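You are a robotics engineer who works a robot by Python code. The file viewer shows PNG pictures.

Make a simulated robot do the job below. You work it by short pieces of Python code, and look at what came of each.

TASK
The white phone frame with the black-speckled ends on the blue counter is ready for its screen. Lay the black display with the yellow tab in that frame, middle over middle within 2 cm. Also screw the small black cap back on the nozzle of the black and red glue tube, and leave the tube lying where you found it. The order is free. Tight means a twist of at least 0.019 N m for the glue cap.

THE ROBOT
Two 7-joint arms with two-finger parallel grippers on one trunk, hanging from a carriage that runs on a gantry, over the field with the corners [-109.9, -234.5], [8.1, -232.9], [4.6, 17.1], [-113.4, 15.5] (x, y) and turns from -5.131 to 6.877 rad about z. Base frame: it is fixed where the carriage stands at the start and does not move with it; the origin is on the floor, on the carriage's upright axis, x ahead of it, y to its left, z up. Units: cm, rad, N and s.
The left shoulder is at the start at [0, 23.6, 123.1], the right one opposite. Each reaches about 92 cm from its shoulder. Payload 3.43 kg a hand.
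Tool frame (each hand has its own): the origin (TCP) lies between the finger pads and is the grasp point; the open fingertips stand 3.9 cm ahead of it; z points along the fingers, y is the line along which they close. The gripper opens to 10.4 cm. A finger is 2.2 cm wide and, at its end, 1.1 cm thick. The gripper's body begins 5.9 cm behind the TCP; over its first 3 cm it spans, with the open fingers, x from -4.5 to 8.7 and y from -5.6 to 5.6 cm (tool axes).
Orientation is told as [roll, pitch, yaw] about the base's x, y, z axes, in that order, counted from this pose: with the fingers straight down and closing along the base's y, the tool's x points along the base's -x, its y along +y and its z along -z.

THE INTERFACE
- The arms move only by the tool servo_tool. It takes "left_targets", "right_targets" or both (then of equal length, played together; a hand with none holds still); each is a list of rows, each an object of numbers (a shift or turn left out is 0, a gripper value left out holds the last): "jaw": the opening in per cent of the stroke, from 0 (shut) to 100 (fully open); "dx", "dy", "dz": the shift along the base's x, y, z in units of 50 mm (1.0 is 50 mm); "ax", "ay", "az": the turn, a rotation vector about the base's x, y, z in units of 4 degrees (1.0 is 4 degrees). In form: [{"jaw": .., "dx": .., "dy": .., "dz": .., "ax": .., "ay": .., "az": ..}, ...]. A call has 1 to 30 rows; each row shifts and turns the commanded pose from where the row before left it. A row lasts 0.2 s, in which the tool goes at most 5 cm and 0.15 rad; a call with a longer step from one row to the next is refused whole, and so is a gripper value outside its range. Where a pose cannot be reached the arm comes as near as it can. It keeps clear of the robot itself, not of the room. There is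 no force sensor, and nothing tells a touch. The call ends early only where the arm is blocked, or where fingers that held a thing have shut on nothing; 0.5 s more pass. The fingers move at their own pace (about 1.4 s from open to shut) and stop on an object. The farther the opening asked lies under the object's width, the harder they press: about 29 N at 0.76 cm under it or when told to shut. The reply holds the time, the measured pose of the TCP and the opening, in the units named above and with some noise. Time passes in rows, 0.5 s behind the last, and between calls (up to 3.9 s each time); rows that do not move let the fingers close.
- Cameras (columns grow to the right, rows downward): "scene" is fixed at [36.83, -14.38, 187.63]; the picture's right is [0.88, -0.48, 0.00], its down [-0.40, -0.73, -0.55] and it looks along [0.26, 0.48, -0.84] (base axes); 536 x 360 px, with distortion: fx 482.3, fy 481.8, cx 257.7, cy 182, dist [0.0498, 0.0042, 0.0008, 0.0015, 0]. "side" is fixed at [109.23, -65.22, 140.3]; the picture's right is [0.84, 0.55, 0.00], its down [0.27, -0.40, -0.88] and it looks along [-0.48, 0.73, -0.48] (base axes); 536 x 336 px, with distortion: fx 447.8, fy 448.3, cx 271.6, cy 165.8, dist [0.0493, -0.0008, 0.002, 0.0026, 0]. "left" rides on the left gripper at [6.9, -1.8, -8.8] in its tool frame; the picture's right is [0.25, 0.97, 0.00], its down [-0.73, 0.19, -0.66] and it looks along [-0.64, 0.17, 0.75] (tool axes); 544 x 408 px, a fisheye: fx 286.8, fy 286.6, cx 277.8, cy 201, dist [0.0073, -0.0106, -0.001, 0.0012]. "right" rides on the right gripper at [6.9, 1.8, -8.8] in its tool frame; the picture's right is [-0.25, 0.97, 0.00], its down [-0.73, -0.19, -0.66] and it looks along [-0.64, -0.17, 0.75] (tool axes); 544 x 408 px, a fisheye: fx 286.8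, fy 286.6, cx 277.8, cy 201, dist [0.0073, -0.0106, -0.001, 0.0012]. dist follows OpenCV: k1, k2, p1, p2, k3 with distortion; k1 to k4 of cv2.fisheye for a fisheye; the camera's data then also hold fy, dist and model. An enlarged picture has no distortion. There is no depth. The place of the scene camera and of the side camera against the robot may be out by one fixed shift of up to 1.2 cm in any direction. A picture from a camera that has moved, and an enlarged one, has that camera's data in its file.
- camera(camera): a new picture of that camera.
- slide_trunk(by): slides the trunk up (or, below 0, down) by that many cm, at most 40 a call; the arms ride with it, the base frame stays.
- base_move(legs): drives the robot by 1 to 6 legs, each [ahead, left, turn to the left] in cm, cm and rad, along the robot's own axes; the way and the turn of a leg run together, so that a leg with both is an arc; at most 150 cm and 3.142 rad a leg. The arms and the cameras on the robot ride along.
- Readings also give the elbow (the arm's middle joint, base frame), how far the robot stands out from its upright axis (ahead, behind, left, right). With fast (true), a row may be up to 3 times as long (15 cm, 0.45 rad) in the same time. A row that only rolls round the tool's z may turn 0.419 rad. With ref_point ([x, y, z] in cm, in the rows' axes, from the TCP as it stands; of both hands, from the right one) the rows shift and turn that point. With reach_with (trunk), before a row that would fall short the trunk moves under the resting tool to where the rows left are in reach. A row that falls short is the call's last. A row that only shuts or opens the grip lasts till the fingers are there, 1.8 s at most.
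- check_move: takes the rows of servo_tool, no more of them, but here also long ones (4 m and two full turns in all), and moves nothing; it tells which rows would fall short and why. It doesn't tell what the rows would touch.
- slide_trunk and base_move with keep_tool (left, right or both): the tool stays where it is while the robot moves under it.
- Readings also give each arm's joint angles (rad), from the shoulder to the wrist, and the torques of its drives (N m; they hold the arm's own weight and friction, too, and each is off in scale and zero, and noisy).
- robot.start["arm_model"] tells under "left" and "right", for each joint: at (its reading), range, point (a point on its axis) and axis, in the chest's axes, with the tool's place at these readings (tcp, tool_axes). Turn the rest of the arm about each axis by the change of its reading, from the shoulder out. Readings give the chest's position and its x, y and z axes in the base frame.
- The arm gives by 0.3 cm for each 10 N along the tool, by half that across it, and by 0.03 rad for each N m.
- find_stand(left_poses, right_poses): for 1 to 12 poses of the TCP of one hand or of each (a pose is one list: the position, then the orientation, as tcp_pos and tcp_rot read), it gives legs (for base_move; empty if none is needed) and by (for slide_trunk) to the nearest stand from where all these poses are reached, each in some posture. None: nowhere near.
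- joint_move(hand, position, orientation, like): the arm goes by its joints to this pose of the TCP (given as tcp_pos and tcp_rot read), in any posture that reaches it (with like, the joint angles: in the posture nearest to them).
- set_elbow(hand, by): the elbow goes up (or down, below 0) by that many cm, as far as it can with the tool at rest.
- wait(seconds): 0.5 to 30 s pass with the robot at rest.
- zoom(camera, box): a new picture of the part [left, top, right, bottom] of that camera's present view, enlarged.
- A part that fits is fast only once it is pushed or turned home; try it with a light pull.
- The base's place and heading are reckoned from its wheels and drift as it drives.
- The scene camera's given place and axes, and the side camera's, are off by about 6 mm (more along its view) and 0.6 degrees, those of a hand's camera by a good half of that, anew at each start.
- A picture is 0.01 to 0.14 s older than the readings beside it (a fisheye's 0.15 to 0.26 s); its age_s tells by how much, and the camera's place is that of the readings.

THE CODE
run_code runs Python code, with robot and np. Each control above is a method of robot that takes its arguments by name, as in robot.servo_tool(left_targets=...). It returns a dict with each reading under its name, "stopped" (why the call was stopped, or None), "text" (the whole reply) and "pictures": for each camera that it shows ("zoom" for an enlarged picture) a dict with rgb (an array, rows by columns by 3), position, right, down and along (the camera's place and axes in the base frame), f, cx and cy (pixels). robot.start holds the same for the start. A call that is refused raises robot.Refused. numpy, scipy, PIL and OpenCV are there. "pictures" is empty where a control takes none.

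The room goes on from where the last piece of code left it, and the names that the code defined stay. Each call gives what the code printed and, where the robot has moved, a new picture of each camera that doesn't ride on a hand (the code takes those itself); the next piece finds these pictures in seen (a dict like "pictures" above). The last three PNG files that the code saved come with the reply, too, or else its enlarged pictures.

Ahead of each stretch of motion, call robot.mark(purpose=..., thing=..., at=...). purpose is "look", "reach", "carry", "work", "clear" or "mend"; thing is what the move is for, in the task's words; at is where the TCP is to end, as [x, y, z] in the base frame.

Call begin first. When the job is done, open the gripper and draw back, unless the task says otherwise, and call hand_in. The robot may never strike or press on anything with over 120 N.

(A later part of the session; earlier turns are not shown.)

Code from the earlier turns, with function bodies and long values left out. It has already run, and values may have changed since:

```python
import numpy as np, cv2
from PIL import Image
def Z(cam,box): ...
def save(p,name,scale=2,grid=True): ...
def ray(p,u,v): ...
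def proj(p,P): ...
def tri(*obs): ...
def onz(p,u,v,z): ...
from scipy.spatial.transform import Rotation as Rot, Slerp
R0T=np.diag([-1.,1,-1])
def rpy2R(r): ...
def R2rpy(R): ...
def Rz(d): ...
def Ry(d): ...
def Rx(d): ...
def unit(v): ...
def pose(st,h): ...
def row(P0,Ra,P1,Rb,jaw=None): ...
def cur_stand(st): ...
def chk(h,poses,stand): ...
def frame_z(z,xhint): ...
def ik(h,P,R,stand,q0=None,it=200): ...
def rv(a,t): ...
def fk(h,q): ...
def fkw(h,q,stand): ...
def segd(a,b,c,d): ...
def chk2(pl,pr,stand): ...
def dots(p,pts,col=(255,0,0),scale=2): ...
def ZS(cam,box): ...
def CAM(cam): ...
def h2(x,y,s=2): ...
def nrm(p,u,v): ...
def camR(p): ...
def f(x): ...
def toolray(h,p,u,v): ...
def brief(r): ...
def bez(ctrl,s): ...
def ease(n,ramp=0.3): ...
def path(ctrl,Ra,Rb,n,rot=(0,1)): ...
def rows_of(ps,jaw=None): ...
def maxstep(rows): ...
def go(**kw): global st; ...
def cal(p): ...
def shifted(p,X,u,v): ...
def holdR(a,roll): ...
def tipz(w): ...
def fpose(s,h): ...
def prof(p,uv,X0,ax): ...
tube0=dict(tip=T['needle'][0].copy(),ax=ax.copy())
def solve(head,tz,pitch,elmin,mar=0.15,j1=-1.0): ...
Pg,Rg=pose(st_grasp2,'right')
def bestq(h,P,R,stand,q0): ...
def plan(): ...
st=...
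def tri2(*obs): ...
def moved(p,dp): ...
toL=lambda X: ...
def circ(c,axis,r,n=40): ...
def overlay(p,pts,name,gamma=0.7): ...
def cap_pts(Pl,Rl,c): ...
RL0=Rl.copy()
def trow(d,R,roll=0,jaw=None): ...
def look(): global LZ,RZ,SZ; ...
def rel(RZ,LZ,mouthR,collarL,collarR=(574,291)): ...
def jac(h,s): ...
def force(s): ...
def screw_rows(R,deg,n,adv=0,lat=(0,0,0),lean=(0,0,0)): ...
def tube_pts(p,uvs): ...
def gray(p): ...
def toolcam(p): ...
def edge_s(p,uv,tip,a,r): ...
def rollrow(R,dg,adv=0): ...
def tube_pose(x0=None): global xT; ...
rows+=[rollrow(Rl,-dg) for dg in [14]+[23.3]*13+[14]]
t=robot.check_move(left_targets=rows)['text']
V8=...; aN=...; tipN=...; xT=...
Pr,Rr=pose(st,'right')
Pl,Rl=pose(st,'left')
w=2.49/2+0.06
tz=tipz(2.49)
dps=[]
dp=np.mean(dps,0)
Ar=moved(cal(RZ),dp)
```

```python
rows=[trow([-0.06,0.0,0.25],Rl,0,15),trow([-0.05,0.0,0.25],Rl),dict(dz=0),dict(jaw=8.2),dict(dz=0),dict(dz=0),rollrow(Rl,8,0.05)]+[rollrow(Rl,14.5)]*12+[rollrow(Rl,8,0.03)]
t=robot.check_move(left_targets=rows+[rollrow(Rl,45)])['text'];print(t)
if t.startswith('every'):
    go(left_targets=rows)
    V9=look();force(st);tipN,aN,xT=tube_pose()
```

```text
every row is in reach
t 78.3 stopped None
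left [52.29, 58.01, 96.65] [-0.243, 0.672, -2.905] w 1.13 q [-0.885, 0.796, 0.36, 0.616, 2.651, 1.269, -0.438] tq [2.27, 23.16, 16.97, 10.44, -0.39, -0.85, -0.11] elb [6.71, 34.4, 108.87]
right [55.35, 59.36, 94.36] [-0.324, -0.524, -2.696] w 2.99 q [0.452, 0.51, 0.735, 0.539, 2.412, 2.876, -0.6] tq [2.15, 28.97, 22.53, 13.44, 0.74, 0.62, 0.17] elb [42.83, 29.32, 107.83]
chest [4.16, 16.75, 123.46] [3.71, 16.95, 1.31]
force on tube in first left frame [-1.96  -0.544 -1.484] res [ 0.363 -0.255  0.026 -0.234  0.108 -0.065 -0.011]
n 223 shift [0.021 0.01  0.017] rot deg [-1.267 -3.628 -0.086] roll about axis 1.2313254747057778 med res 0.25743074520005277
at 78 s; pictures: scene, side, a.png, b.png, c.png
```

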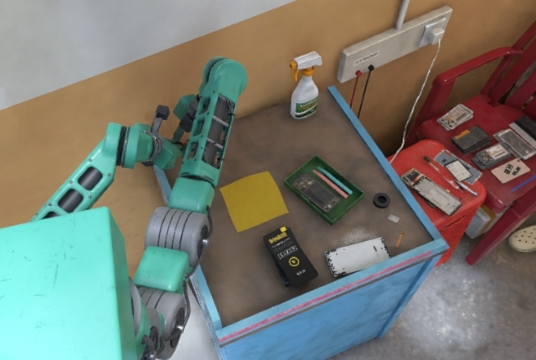

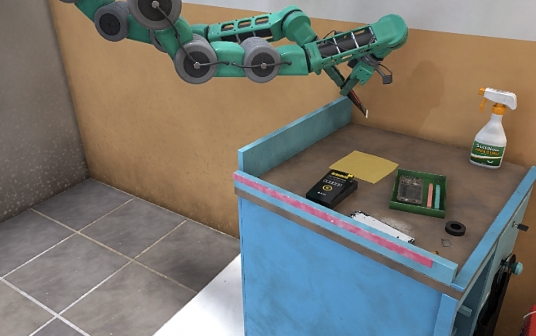

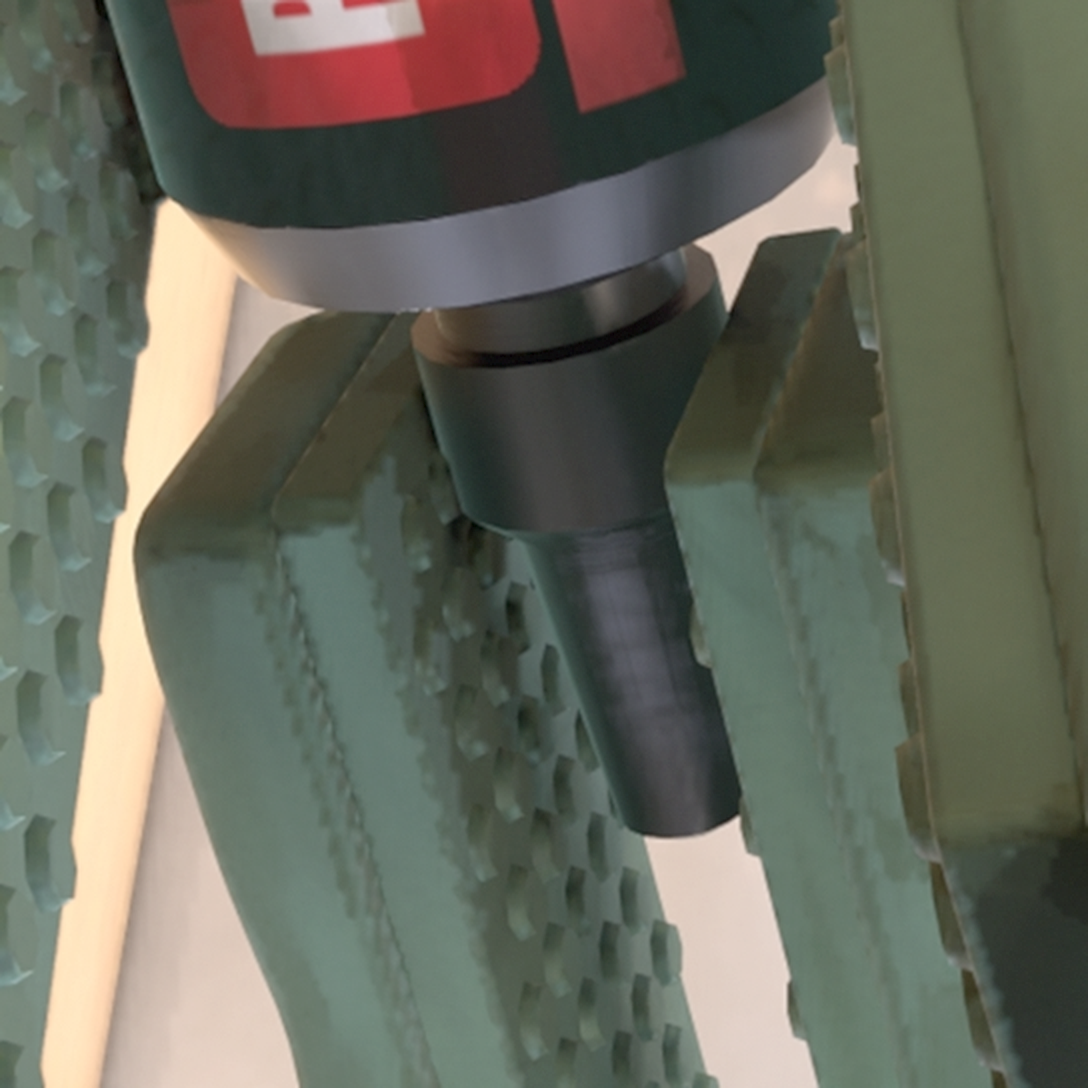

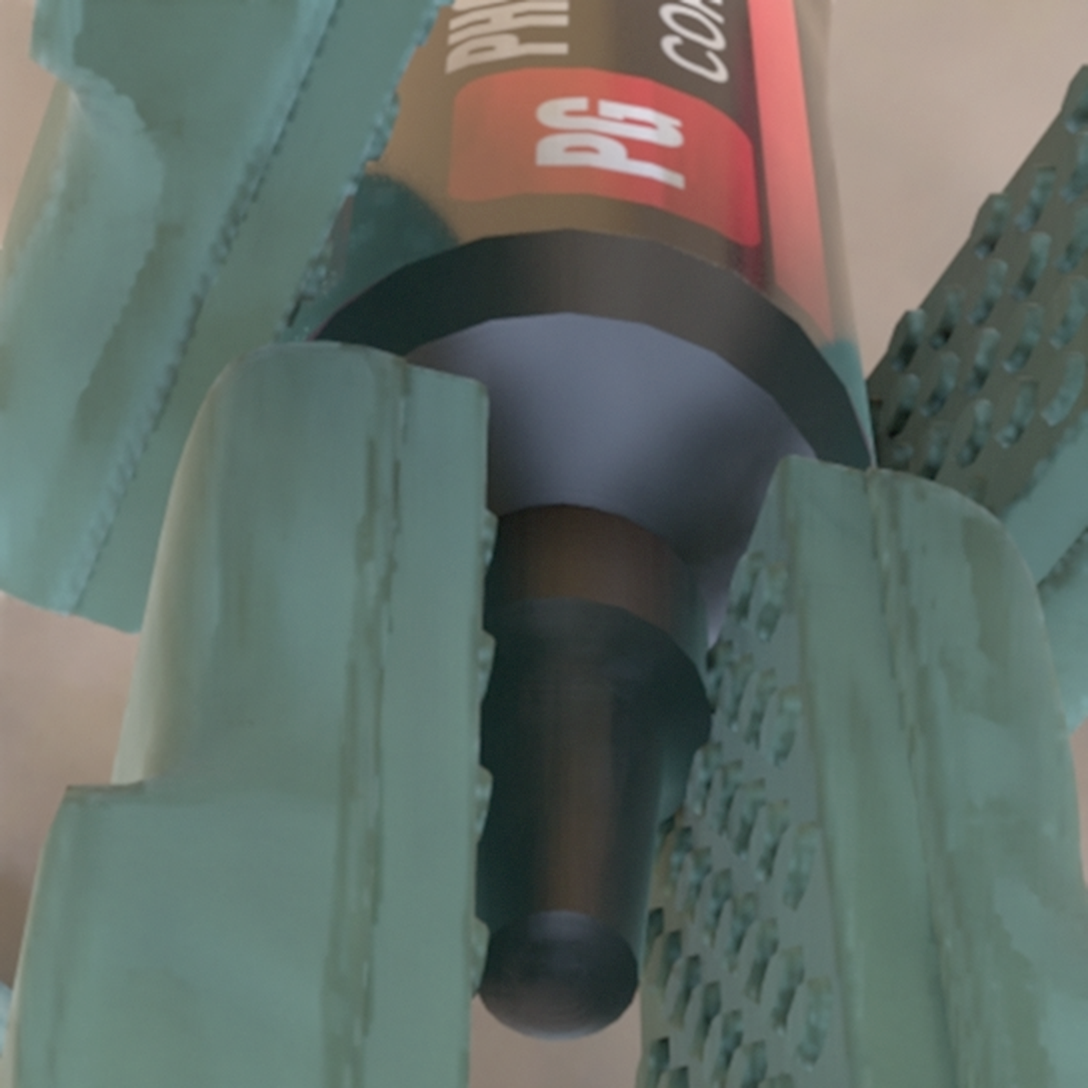

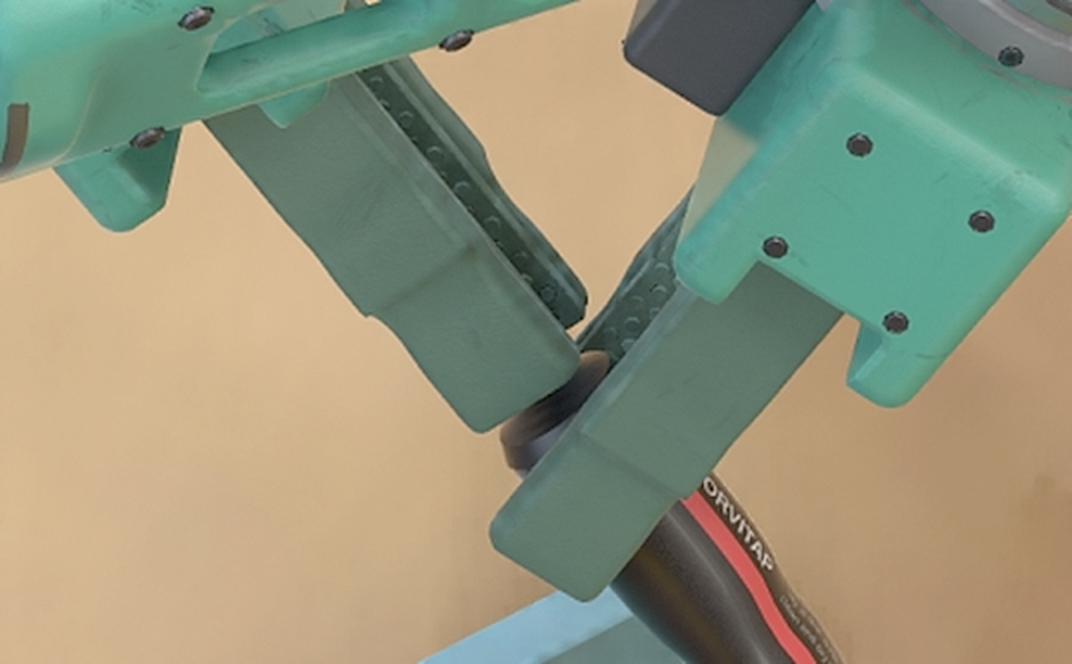

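```python
def AVG(cam,box,n=5):
    ps=[ZS(cam,box) for _ in range(n)];p=ps[0];p['rgbf']=np.mean([q['rgb'].astype(float) for q in ps],0);p['rgb']=p['rgbf'].round().astype(np.uint8);return p
print('gap now',edge_s(RZ,(570,345),tipN,aN,0.485)-edge_s(RZ,(574,359),tipN,aN,0.585))
W1=(AVG('right',[231,183,323,275]),AVG('left',[232,105,324,197]),tipN.copy(),aN.copy())
Pl,Rl=pose(st,'left')
go(left_targets=[rollrow(Rl,d) for d in (6,8.25,8.25,8.25,8.25,6)])
force(st);tipN,aN,xT=tube_pose()
W2=(AVG('right',[231,183,323,275]),AVG('left',[232,105,324,197]),tipN.copy(),aN.copy())
def crop(p,box,k,g=0.6):
    a=p.get('rgbf',p['rgb'].astype(float))[box[1]:box[3],box[0]:box[2]];a=cv2.resize(a,None,fx=k,fy=k,interpolation=cv2.INTER_CUBIC);return (255*np.clip(a/190,0,1)**g).astype(np.uint8)
Image.fromarray(np.hstack([crop(W[0],[190,100,400,440],3) for W in (V8,W1,W2)])).save('a.png')
Image.fromarray(np.hstack([crop(W[1],[220,220,380,540],4) for W in (W1,W2)])).save('b.png')
```

```text
gap now 0.018952117885605357
t 79.9 stopped None
left [52.28, 58.03, 96.68] [-0.646, 0.312, 2.565] w 1.09 q [-0.883, 0.782, 0.41, 0.571, 2.662, 1.253, -1.227] tq [2.69, 23.89, 18.64, 11.73, -0.66, -0.88, -0.1] elb [6.73, 34.3, 109.57]
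right [55.42, 59.63, 94.61] [-0.324, -0.524, -2.696] w 2.99 q [0.452, 0.511, 0.737, 0.538, 2.41, 2.878, -0.602] tq [1.82, 27.59, 21.34, 13.31, 0.24, 0.37, 0.15] elb [43.13, 29.19, 107.89]
chest [4.16, 16.76, 123.46] [3.71, 16.95, 1.31]
force on tube in first left frame [-0.053 -1.536 -0.161] res [-0.206 -0.185  0.002  0.403 -0.055  0.031  0.006]
n 223 shift [0.02  0.009 0.017] rot deg [-1.293 -3.633 -0.015] roll about axis 1.235578974807003 med res 0.2585669627491738
at 80 s; pictures: scene, side, a.png, b.png
```

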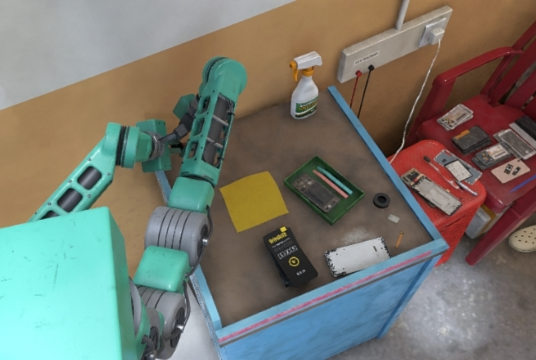

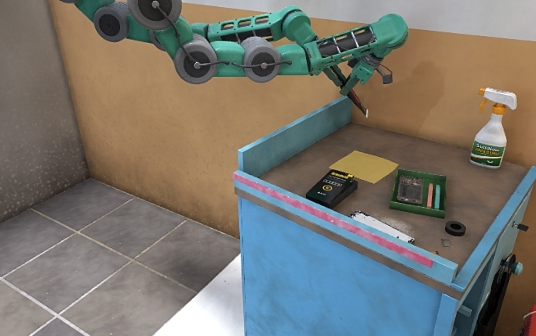

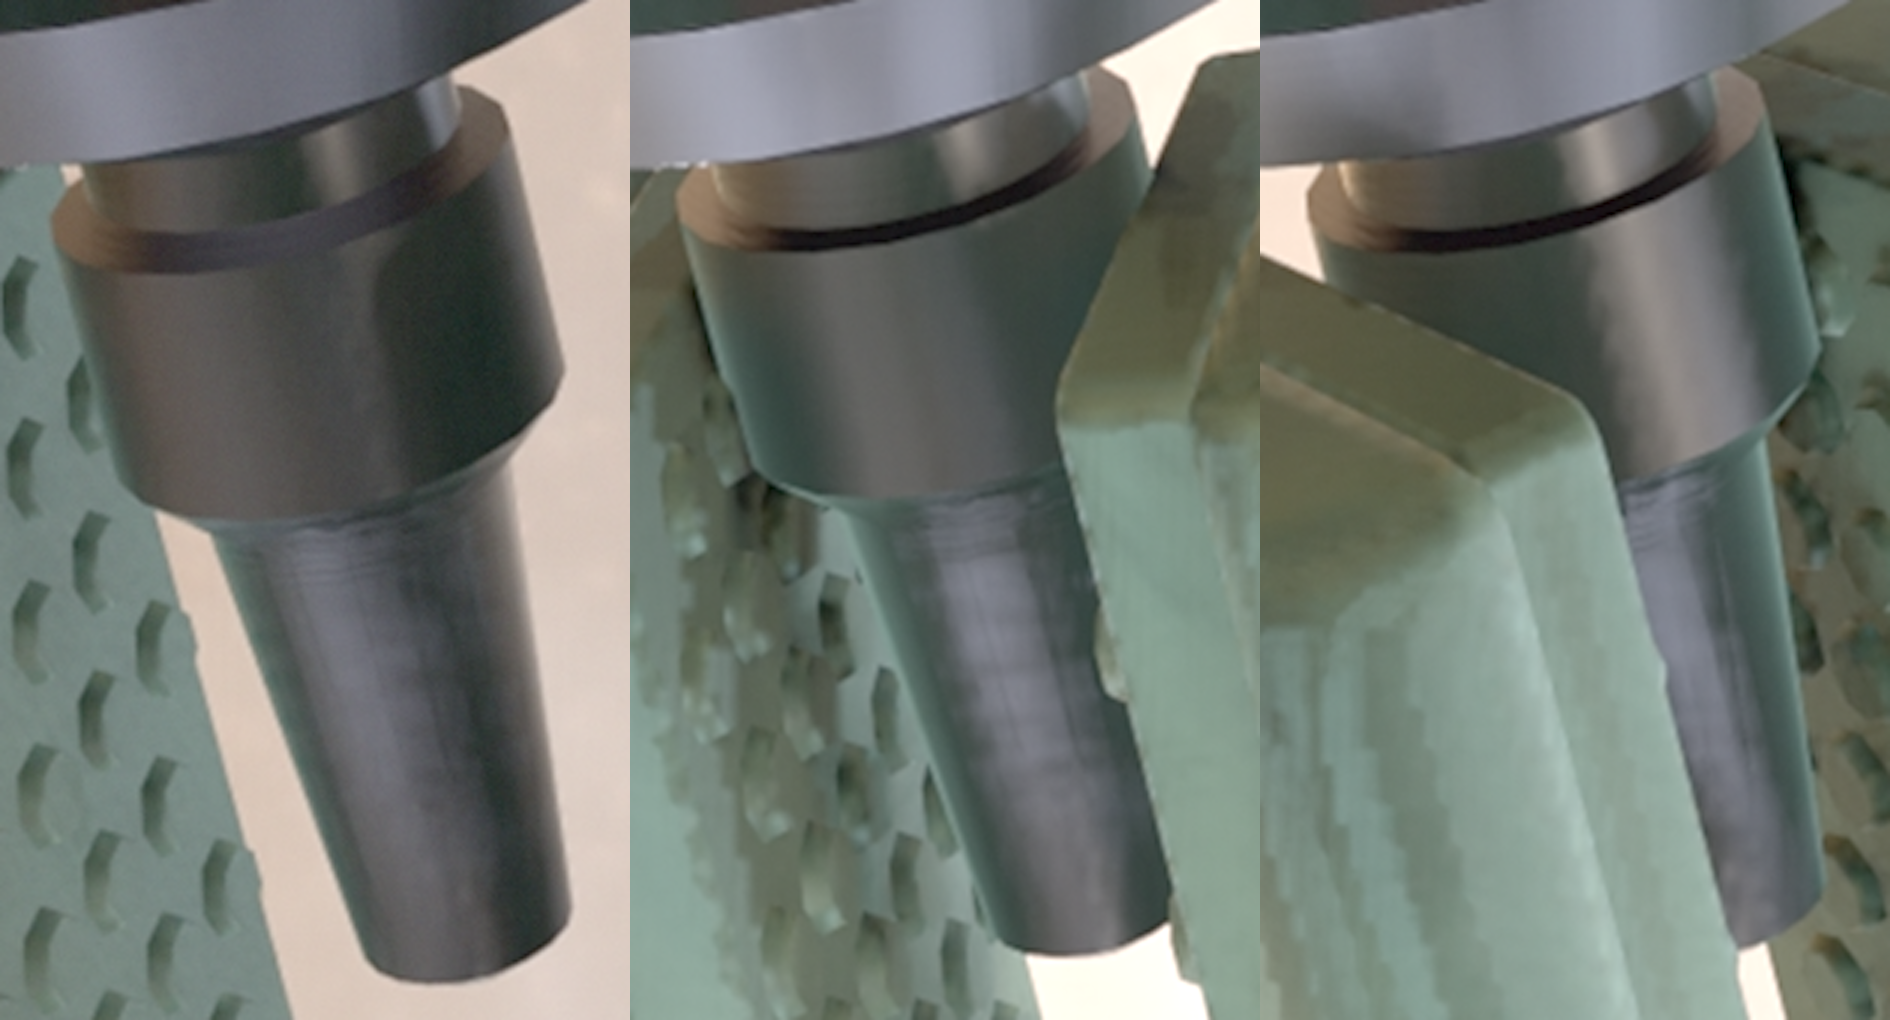

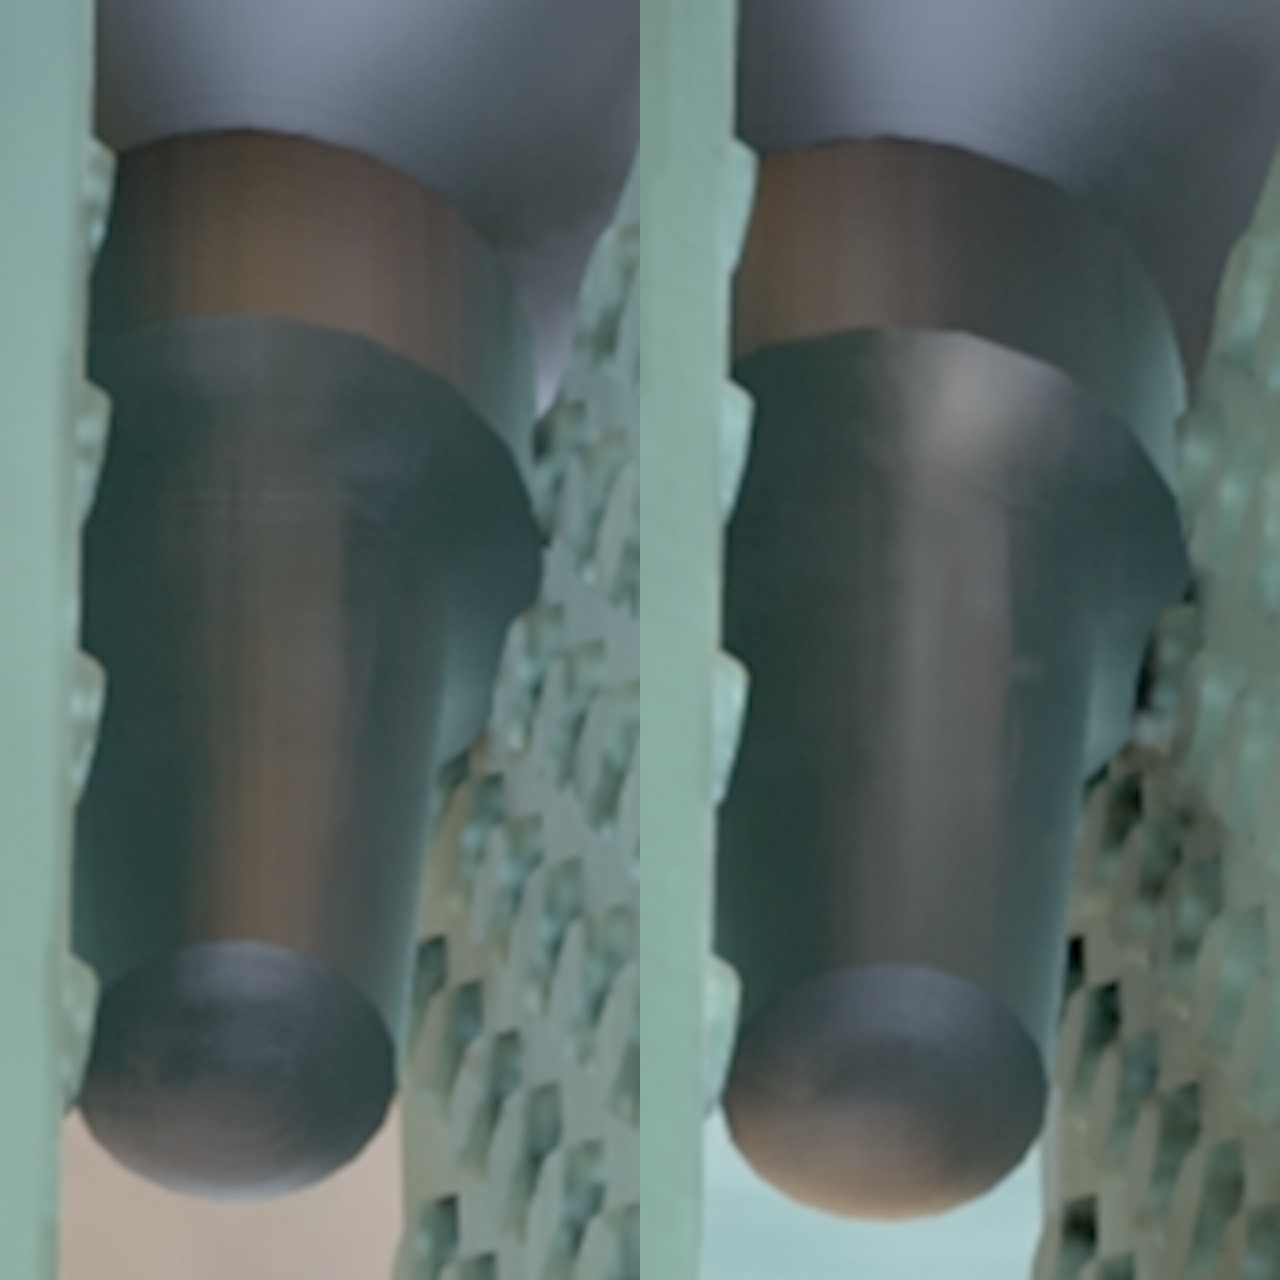

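```python
Pl,Rl=pose(st,'left')
rows=[dict(jaw=4.5),dict(dz=0)]+[rollrow(Rl,d) for d in (3,4,4,3)]
t=robot.check_move(left_targets=rows)['text'];print(t)
if t.startswith('every'):
    go(left_targets=rows)
    force(st);tipN,aN,xT=tube_pose()
    W3=(AVG('right',[231,183,323,275]),AVG('left',[232,105,324,197]),tipN.copy(),aN.copy())
    Image.fromarray(np.hstack([crop(W[0],[190,100,400,440],3) for W in (W1,W2,W3)])).save('a.png')
    Image.fromarray(np.hstack([crop(W[1],[220,220,380,540],4) for W in (W2,W3)])).save('b.png')
```

```text
every row is in reach
t 82.0 stopped None
left [52.31, 58.04, 96.63] [-0.693, 0.164, 2.377] w 1.09 q [-0.883, 0.777, 0.424, 0.559, 2.66, 1.246, -1.456] tq [1.06, 23.24, 17.73, 10.91, -0.6, -0.98, -0.15] elb [6.76, 34.12, 109.43]
right [55.34, 59.41, 94.49] [-0.326, -0.524, -2.697] w 2.99 q [0.454, 0.51, 0.733, 0.545, 2.414, 2.876, -0.597] tq [1.41, 27.02, 22.52, 13.25, 0.51, 0.53, 0.11] elb [43.24, 29.0, 107.75]
chest [4.18, 16.76, 123.46] [3.71, 16.95, 1.31]
force on tube in first left frame [ 0.442 -1.614 -1.768] res [-0.246 -0.78   1.018  0.288  0.031 -0.048 -0.028]
n 223 shift [0.022 0.013 0.016] rot deg [-1.415 -4.093  0.091] roll about axis 1.3210833415847771 med res 0.27013311657645794
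at 82 s; pictures: scene, side, a.png, b.png
```

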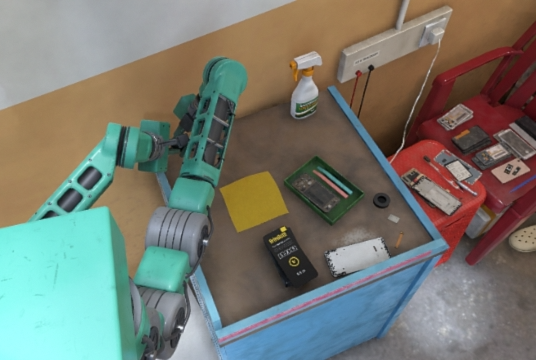

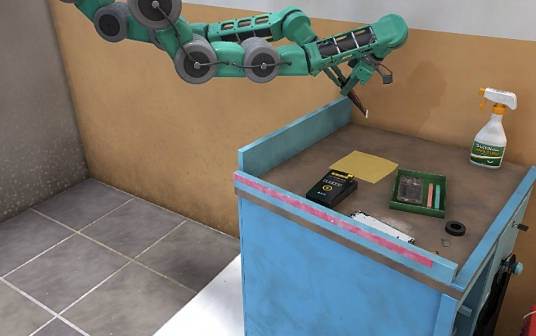

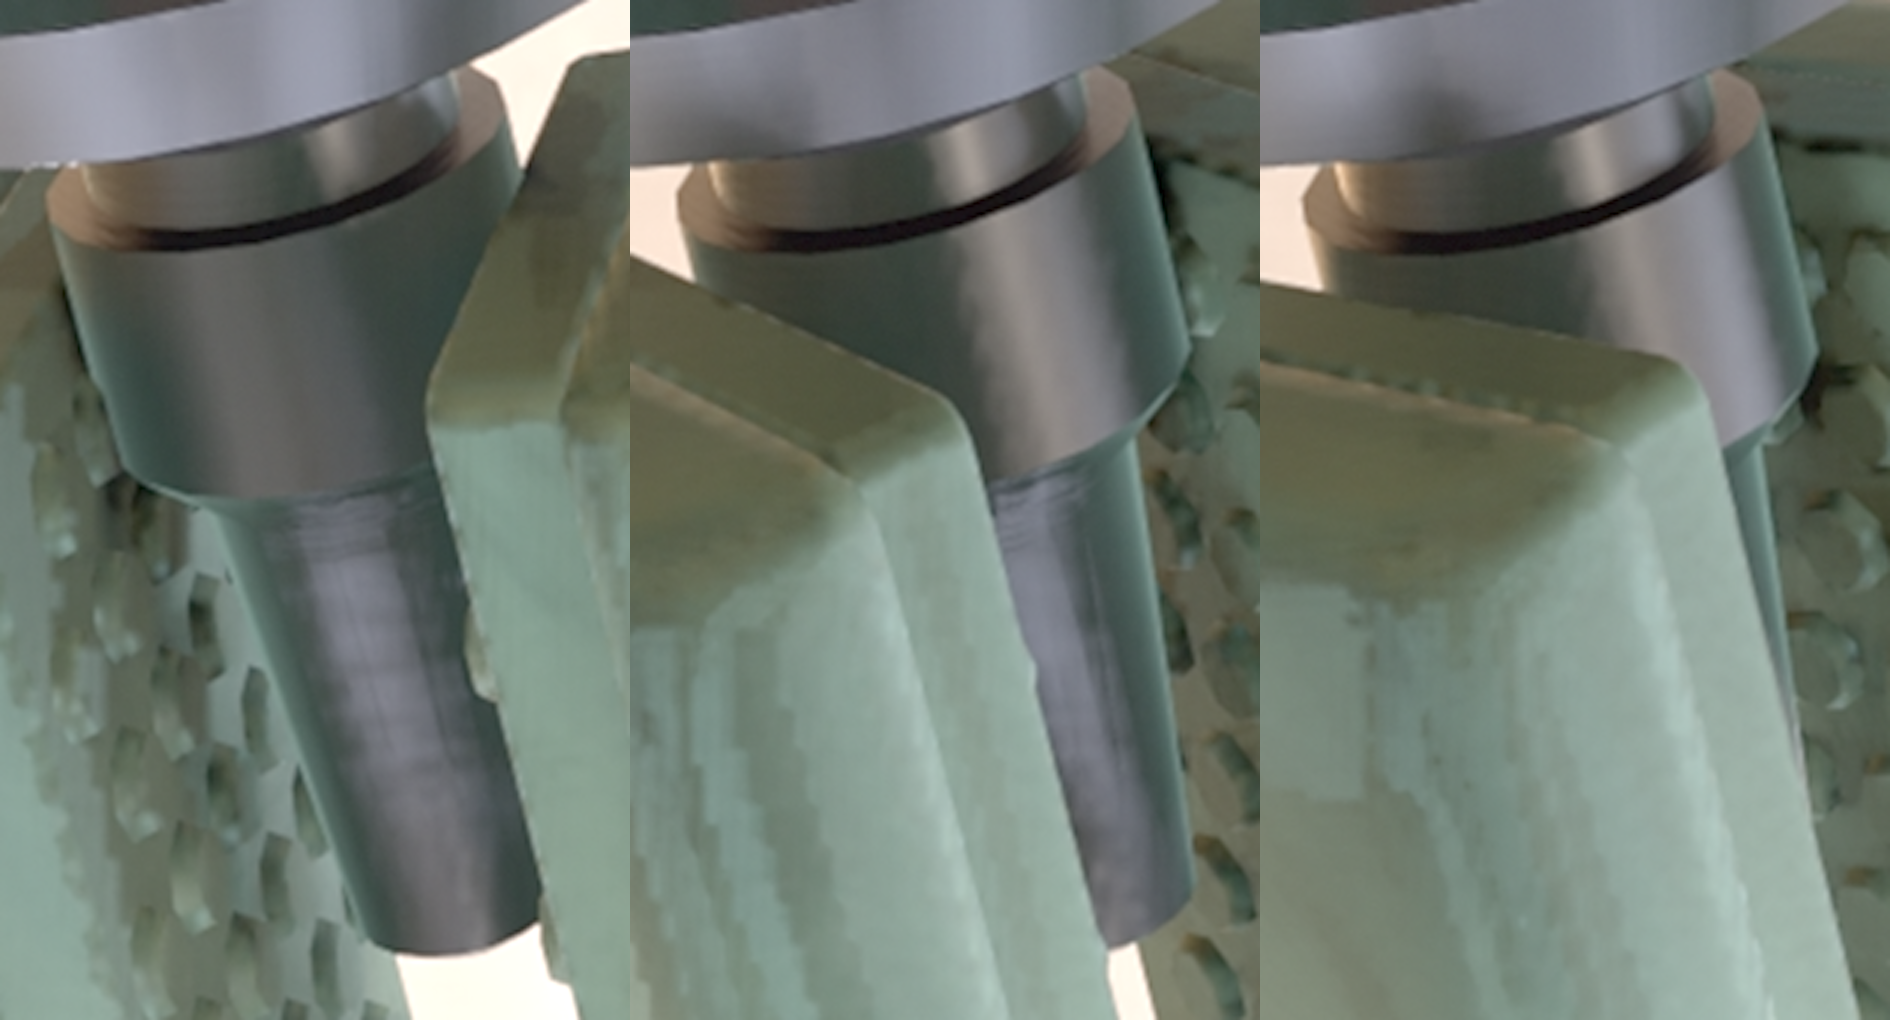

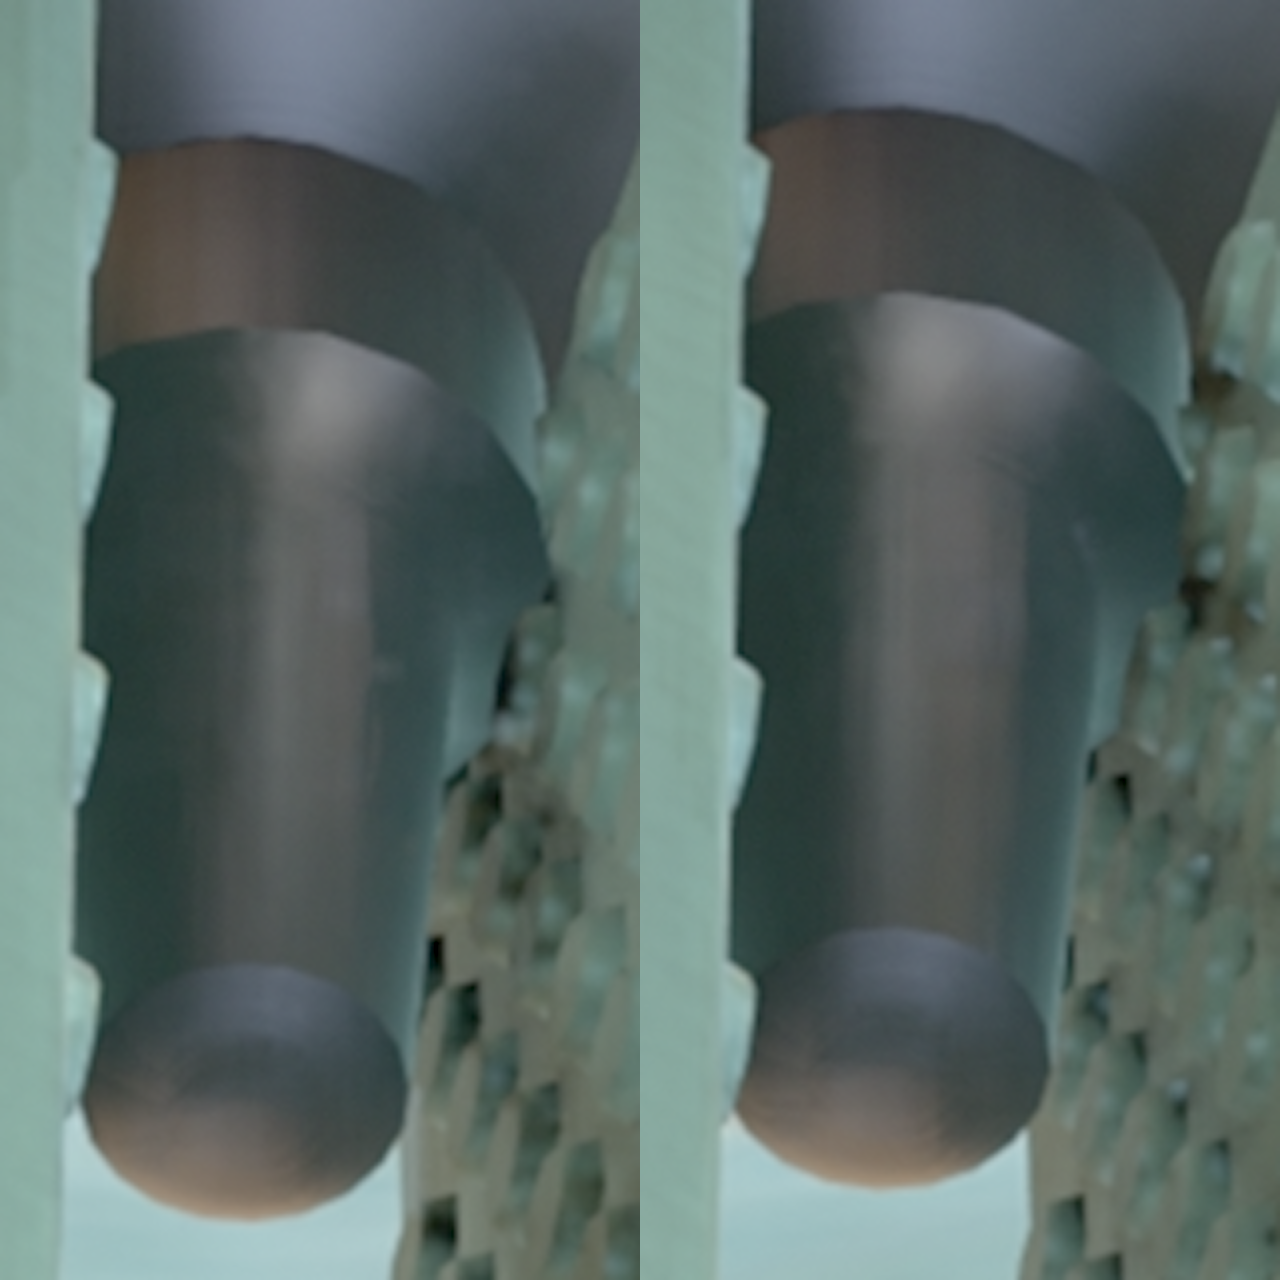

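```python
Pl,Rl=pose(st,'left')
rows=[trow([0,0,-0.13],Rl)]*2
t=robot.check_move(left_targets=rows)['text'];print(t)
if t.startswith('every'):
    go(left_targets=rows);force(st)
    W4=(AVG('right',[231,183,323,275],2),)
    Image.fromarray(np.hstack([crop(W[0],[190,100,400,440],3) for W in (W3,W4)])).save('a.png')
tipN,aN,xT=tube_pose()
```

```text
every row is in reach
t 82.6 stopped None
left [52.18, 58.06, 96.68] [-0.698, 0.166, 2.378] w 1.09 q [-0.883, 0.764, 0.433, 0.567, 2.658, 1.248, -1.456] tq [1.05, 24.1, 19.23, 11.78, -0.42, -0.44, -0.32] elb [6.58, 34.39, 109.22]
right [55.31, 59.4, 94.6] [-0.328, -0.525, -2.693] w 2.99 q [0.452, 0.506, 0.74, 0.539, 2.412, 2.88, -0.602] tq [2.61, 27.68, 21.55, 12.61, -0.09, 0.1, 0.14] elb [42.97, 28.97, 107.95]
chest [4.16, 16.75, 123.46] [3.71, 16.95, 1.31]
force on tube in first left frame [-0.249 -2.864  0.721] res [-0.225  0.153  0.448 -0.156 -0.096  0.062  0.025]
n 223 shift [0.021 0.012 0.017] rot deg [-1.342 -3.769  0.105] roll about axis 1.2478218702216348 med res 0.25975215217471004
at 83 s; pictures: scene, side, a.png
```

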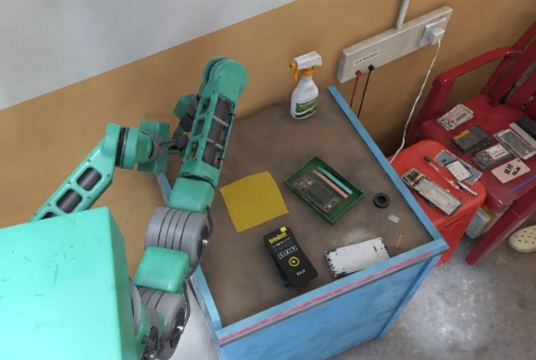

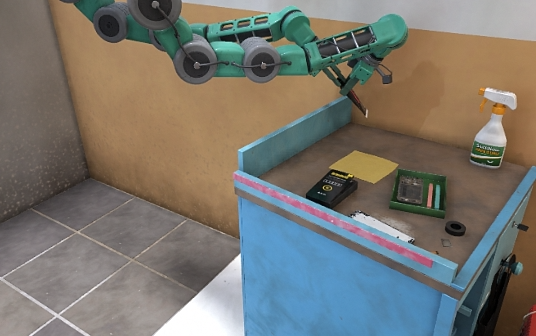

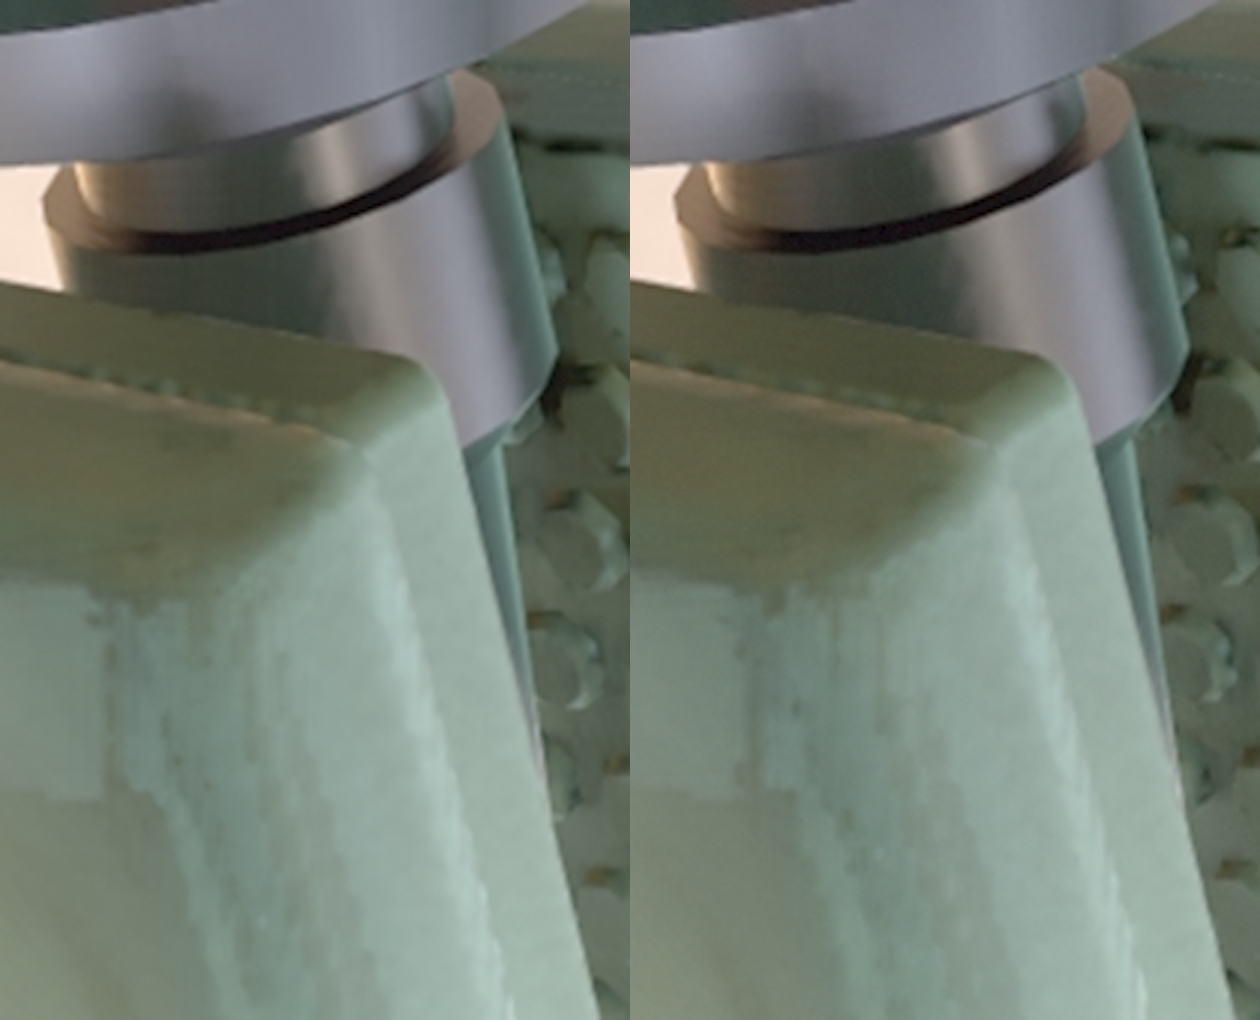

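```python
Pl,Rl=pose(st,'left');Pr,Rr=pose(st,'right')
Rp=Rz(-4.7)@Ry(-14.2)@Rz(180)@R0T
print('tube axis at place',Rp@aN,tube0['ax'])
piv=tipN-4.8*aN;PP=tube0['tip']-4.8*tube0['ax']-Rp@piv;print(PP,'corner z',(PP+Rp@np.array([-1.055,0,2.57]))[2],'corner z at grasp',(Pg+Rg@np.array([-1.055,0,2.57]))[2])
PLe=Pl-9*Rl[:,2]-3.5*Rl[:,0]
psL=path([Pl,Pl-2*Rl[:,2]-1.3*Rl[:,0],PLe],Rl,Rl,7);print(PLe)
rl=[dict(jaw=35)]+rows_of(psL,60)
print(robot.check_move(left_targets=rl)['text'])
PP1=PP+[0,0,1.3]
psR=path([Pr,Pr+[7,2,-3],PP+[0,0,11],PP1],Rr,Rp,18,rot=(0,0.8))
rr=rows_of(psR)
print(maxstep(rr),robot.check_move(left_targets=rl+[dict(dz=0)]*19,right_targets=[dict(dz=0)]*8+rr+[dict(dz=-1.3/5)])['text'])
tl=tipN-15.6*aN
print([ (p+r@tl).round(1).tolist() for p,r in psR[::2]])
```

```text
tube axis at place [-0.99   0.089  0.113] [-0.992  0.081  0.101]
[75.004 59.913 78.2  ] corner z 75.44941008967442 corner z at grasp 75.64536455732144
[ 44.864  57.057 102.902]
every row is in reach
(np.float64(1.888790069433852), np.float64(0.08481348453842467)) every row is in reach
[[60.8, 64.0, 84.4], [62.3, 64.0, 84.2], [66.2, 63.8, 83.9], [71.2, 63.2, 83.6], [76.0, 62.2, 83.5], [80.4, 61.0, 83.2], [84.0, 59.8, 82.6], [86.3, 58.9, 80.6], [87.0, 58.9, 77.9], [87.1, 58.9, 76.8]]
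at 83 s; pictures: scene, side
```

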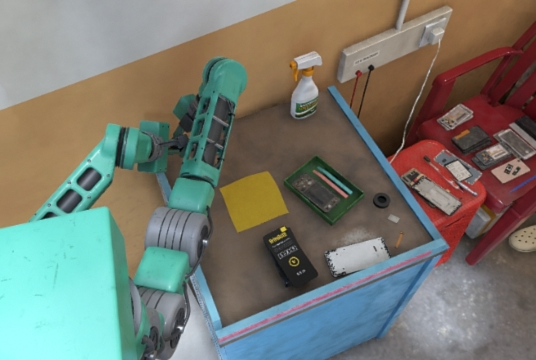

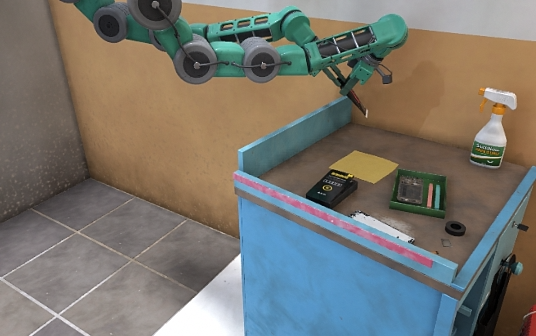

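```python
robot.mark(purpose='clear',thing='small black cap',at=PLe.round(1).tolist())
go(left_targets=rl)
X1=ZS('right',[231,183,323,275]);overlay(X1,[],'a.png')
if st['stopped'] is None:
    robot.mark(purpose='carry',thing='black and red glue tube',at=PP.round(1).tolist())
    Pr,Rr=pose(st,'right')
    psR=path([Pr,Pr+[7,2,-3],PP+[0,0,11],PP1],Rr,Rp,16,rot=(0,0.8))
    go(right_targets=rows_of(psR))
    sR=ZS('side',[365,113,455,170]);save(sR,'b.png')
    LR=CAM('left');save(LR,'c.png')
    tipN,aN,xT=tube_pose()
```

```text
t 85.4 stopped None
left [44.91, 57.06, 102.86] [-0.698, 0.16, 2.375] w 6.21 q [-0.848, 0.401, 0.773, 0.845, 2.576, 1.562, -1.642] tq [0.25, 20.87, 18.17, 11.07, -0.16, -0.62, -0.08] elb [1.78, 32.94, 106.18]
right [55.41, 59.42, 94.56] [-0.325, -0.526, -2.693] w 2.99 q [0.452, 0.515, 0.71, 0.559, 2.407, 2.88, -0.607] tq [1.08, 27.4, 21.26, 13.03, 0.49, 0.48, 0.28] elb [43.28, 29.26, 107.93]
chest [4.24, 16.84, 123.87] [3.71, 16.95, 1.31]
t 89.0 stopped None
left [44.93, 57.04, 102.85] [-0.697, 0.158, 2.378] w 6.21 q [-0.848, 0.403, 0.773, 0.843, 2.576, 1.564, -1.642] tq [0.77, 21.17, 18.6, 11.33, 0.03, -0.63, 0.0] elb [1.73, 33.04, 106.58]
right [75.02, 60.04, 79.53] [0.002, 0.249, 3.057] w 2.99 q [0.45, 0.953, -0.007, 0.518, 2.464, 1.576, 0.52] tq [0.75, 31.24, 21.27, 13.28, -0.36, -0.24, 0.28] elb [45.53, 32.24, 108.21]
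chest [4.24, 16.83, 123.87] [3.71, 16.95, 1.31]
n 222 shift [0.019 0.011 0.019] rot deg [-1.382 -3.512  0.228] roll about axis 1.250313008913025 med res 0.2585476296832849
at 89 s; pictures: scene, side, a.png, b.png, c.png
```

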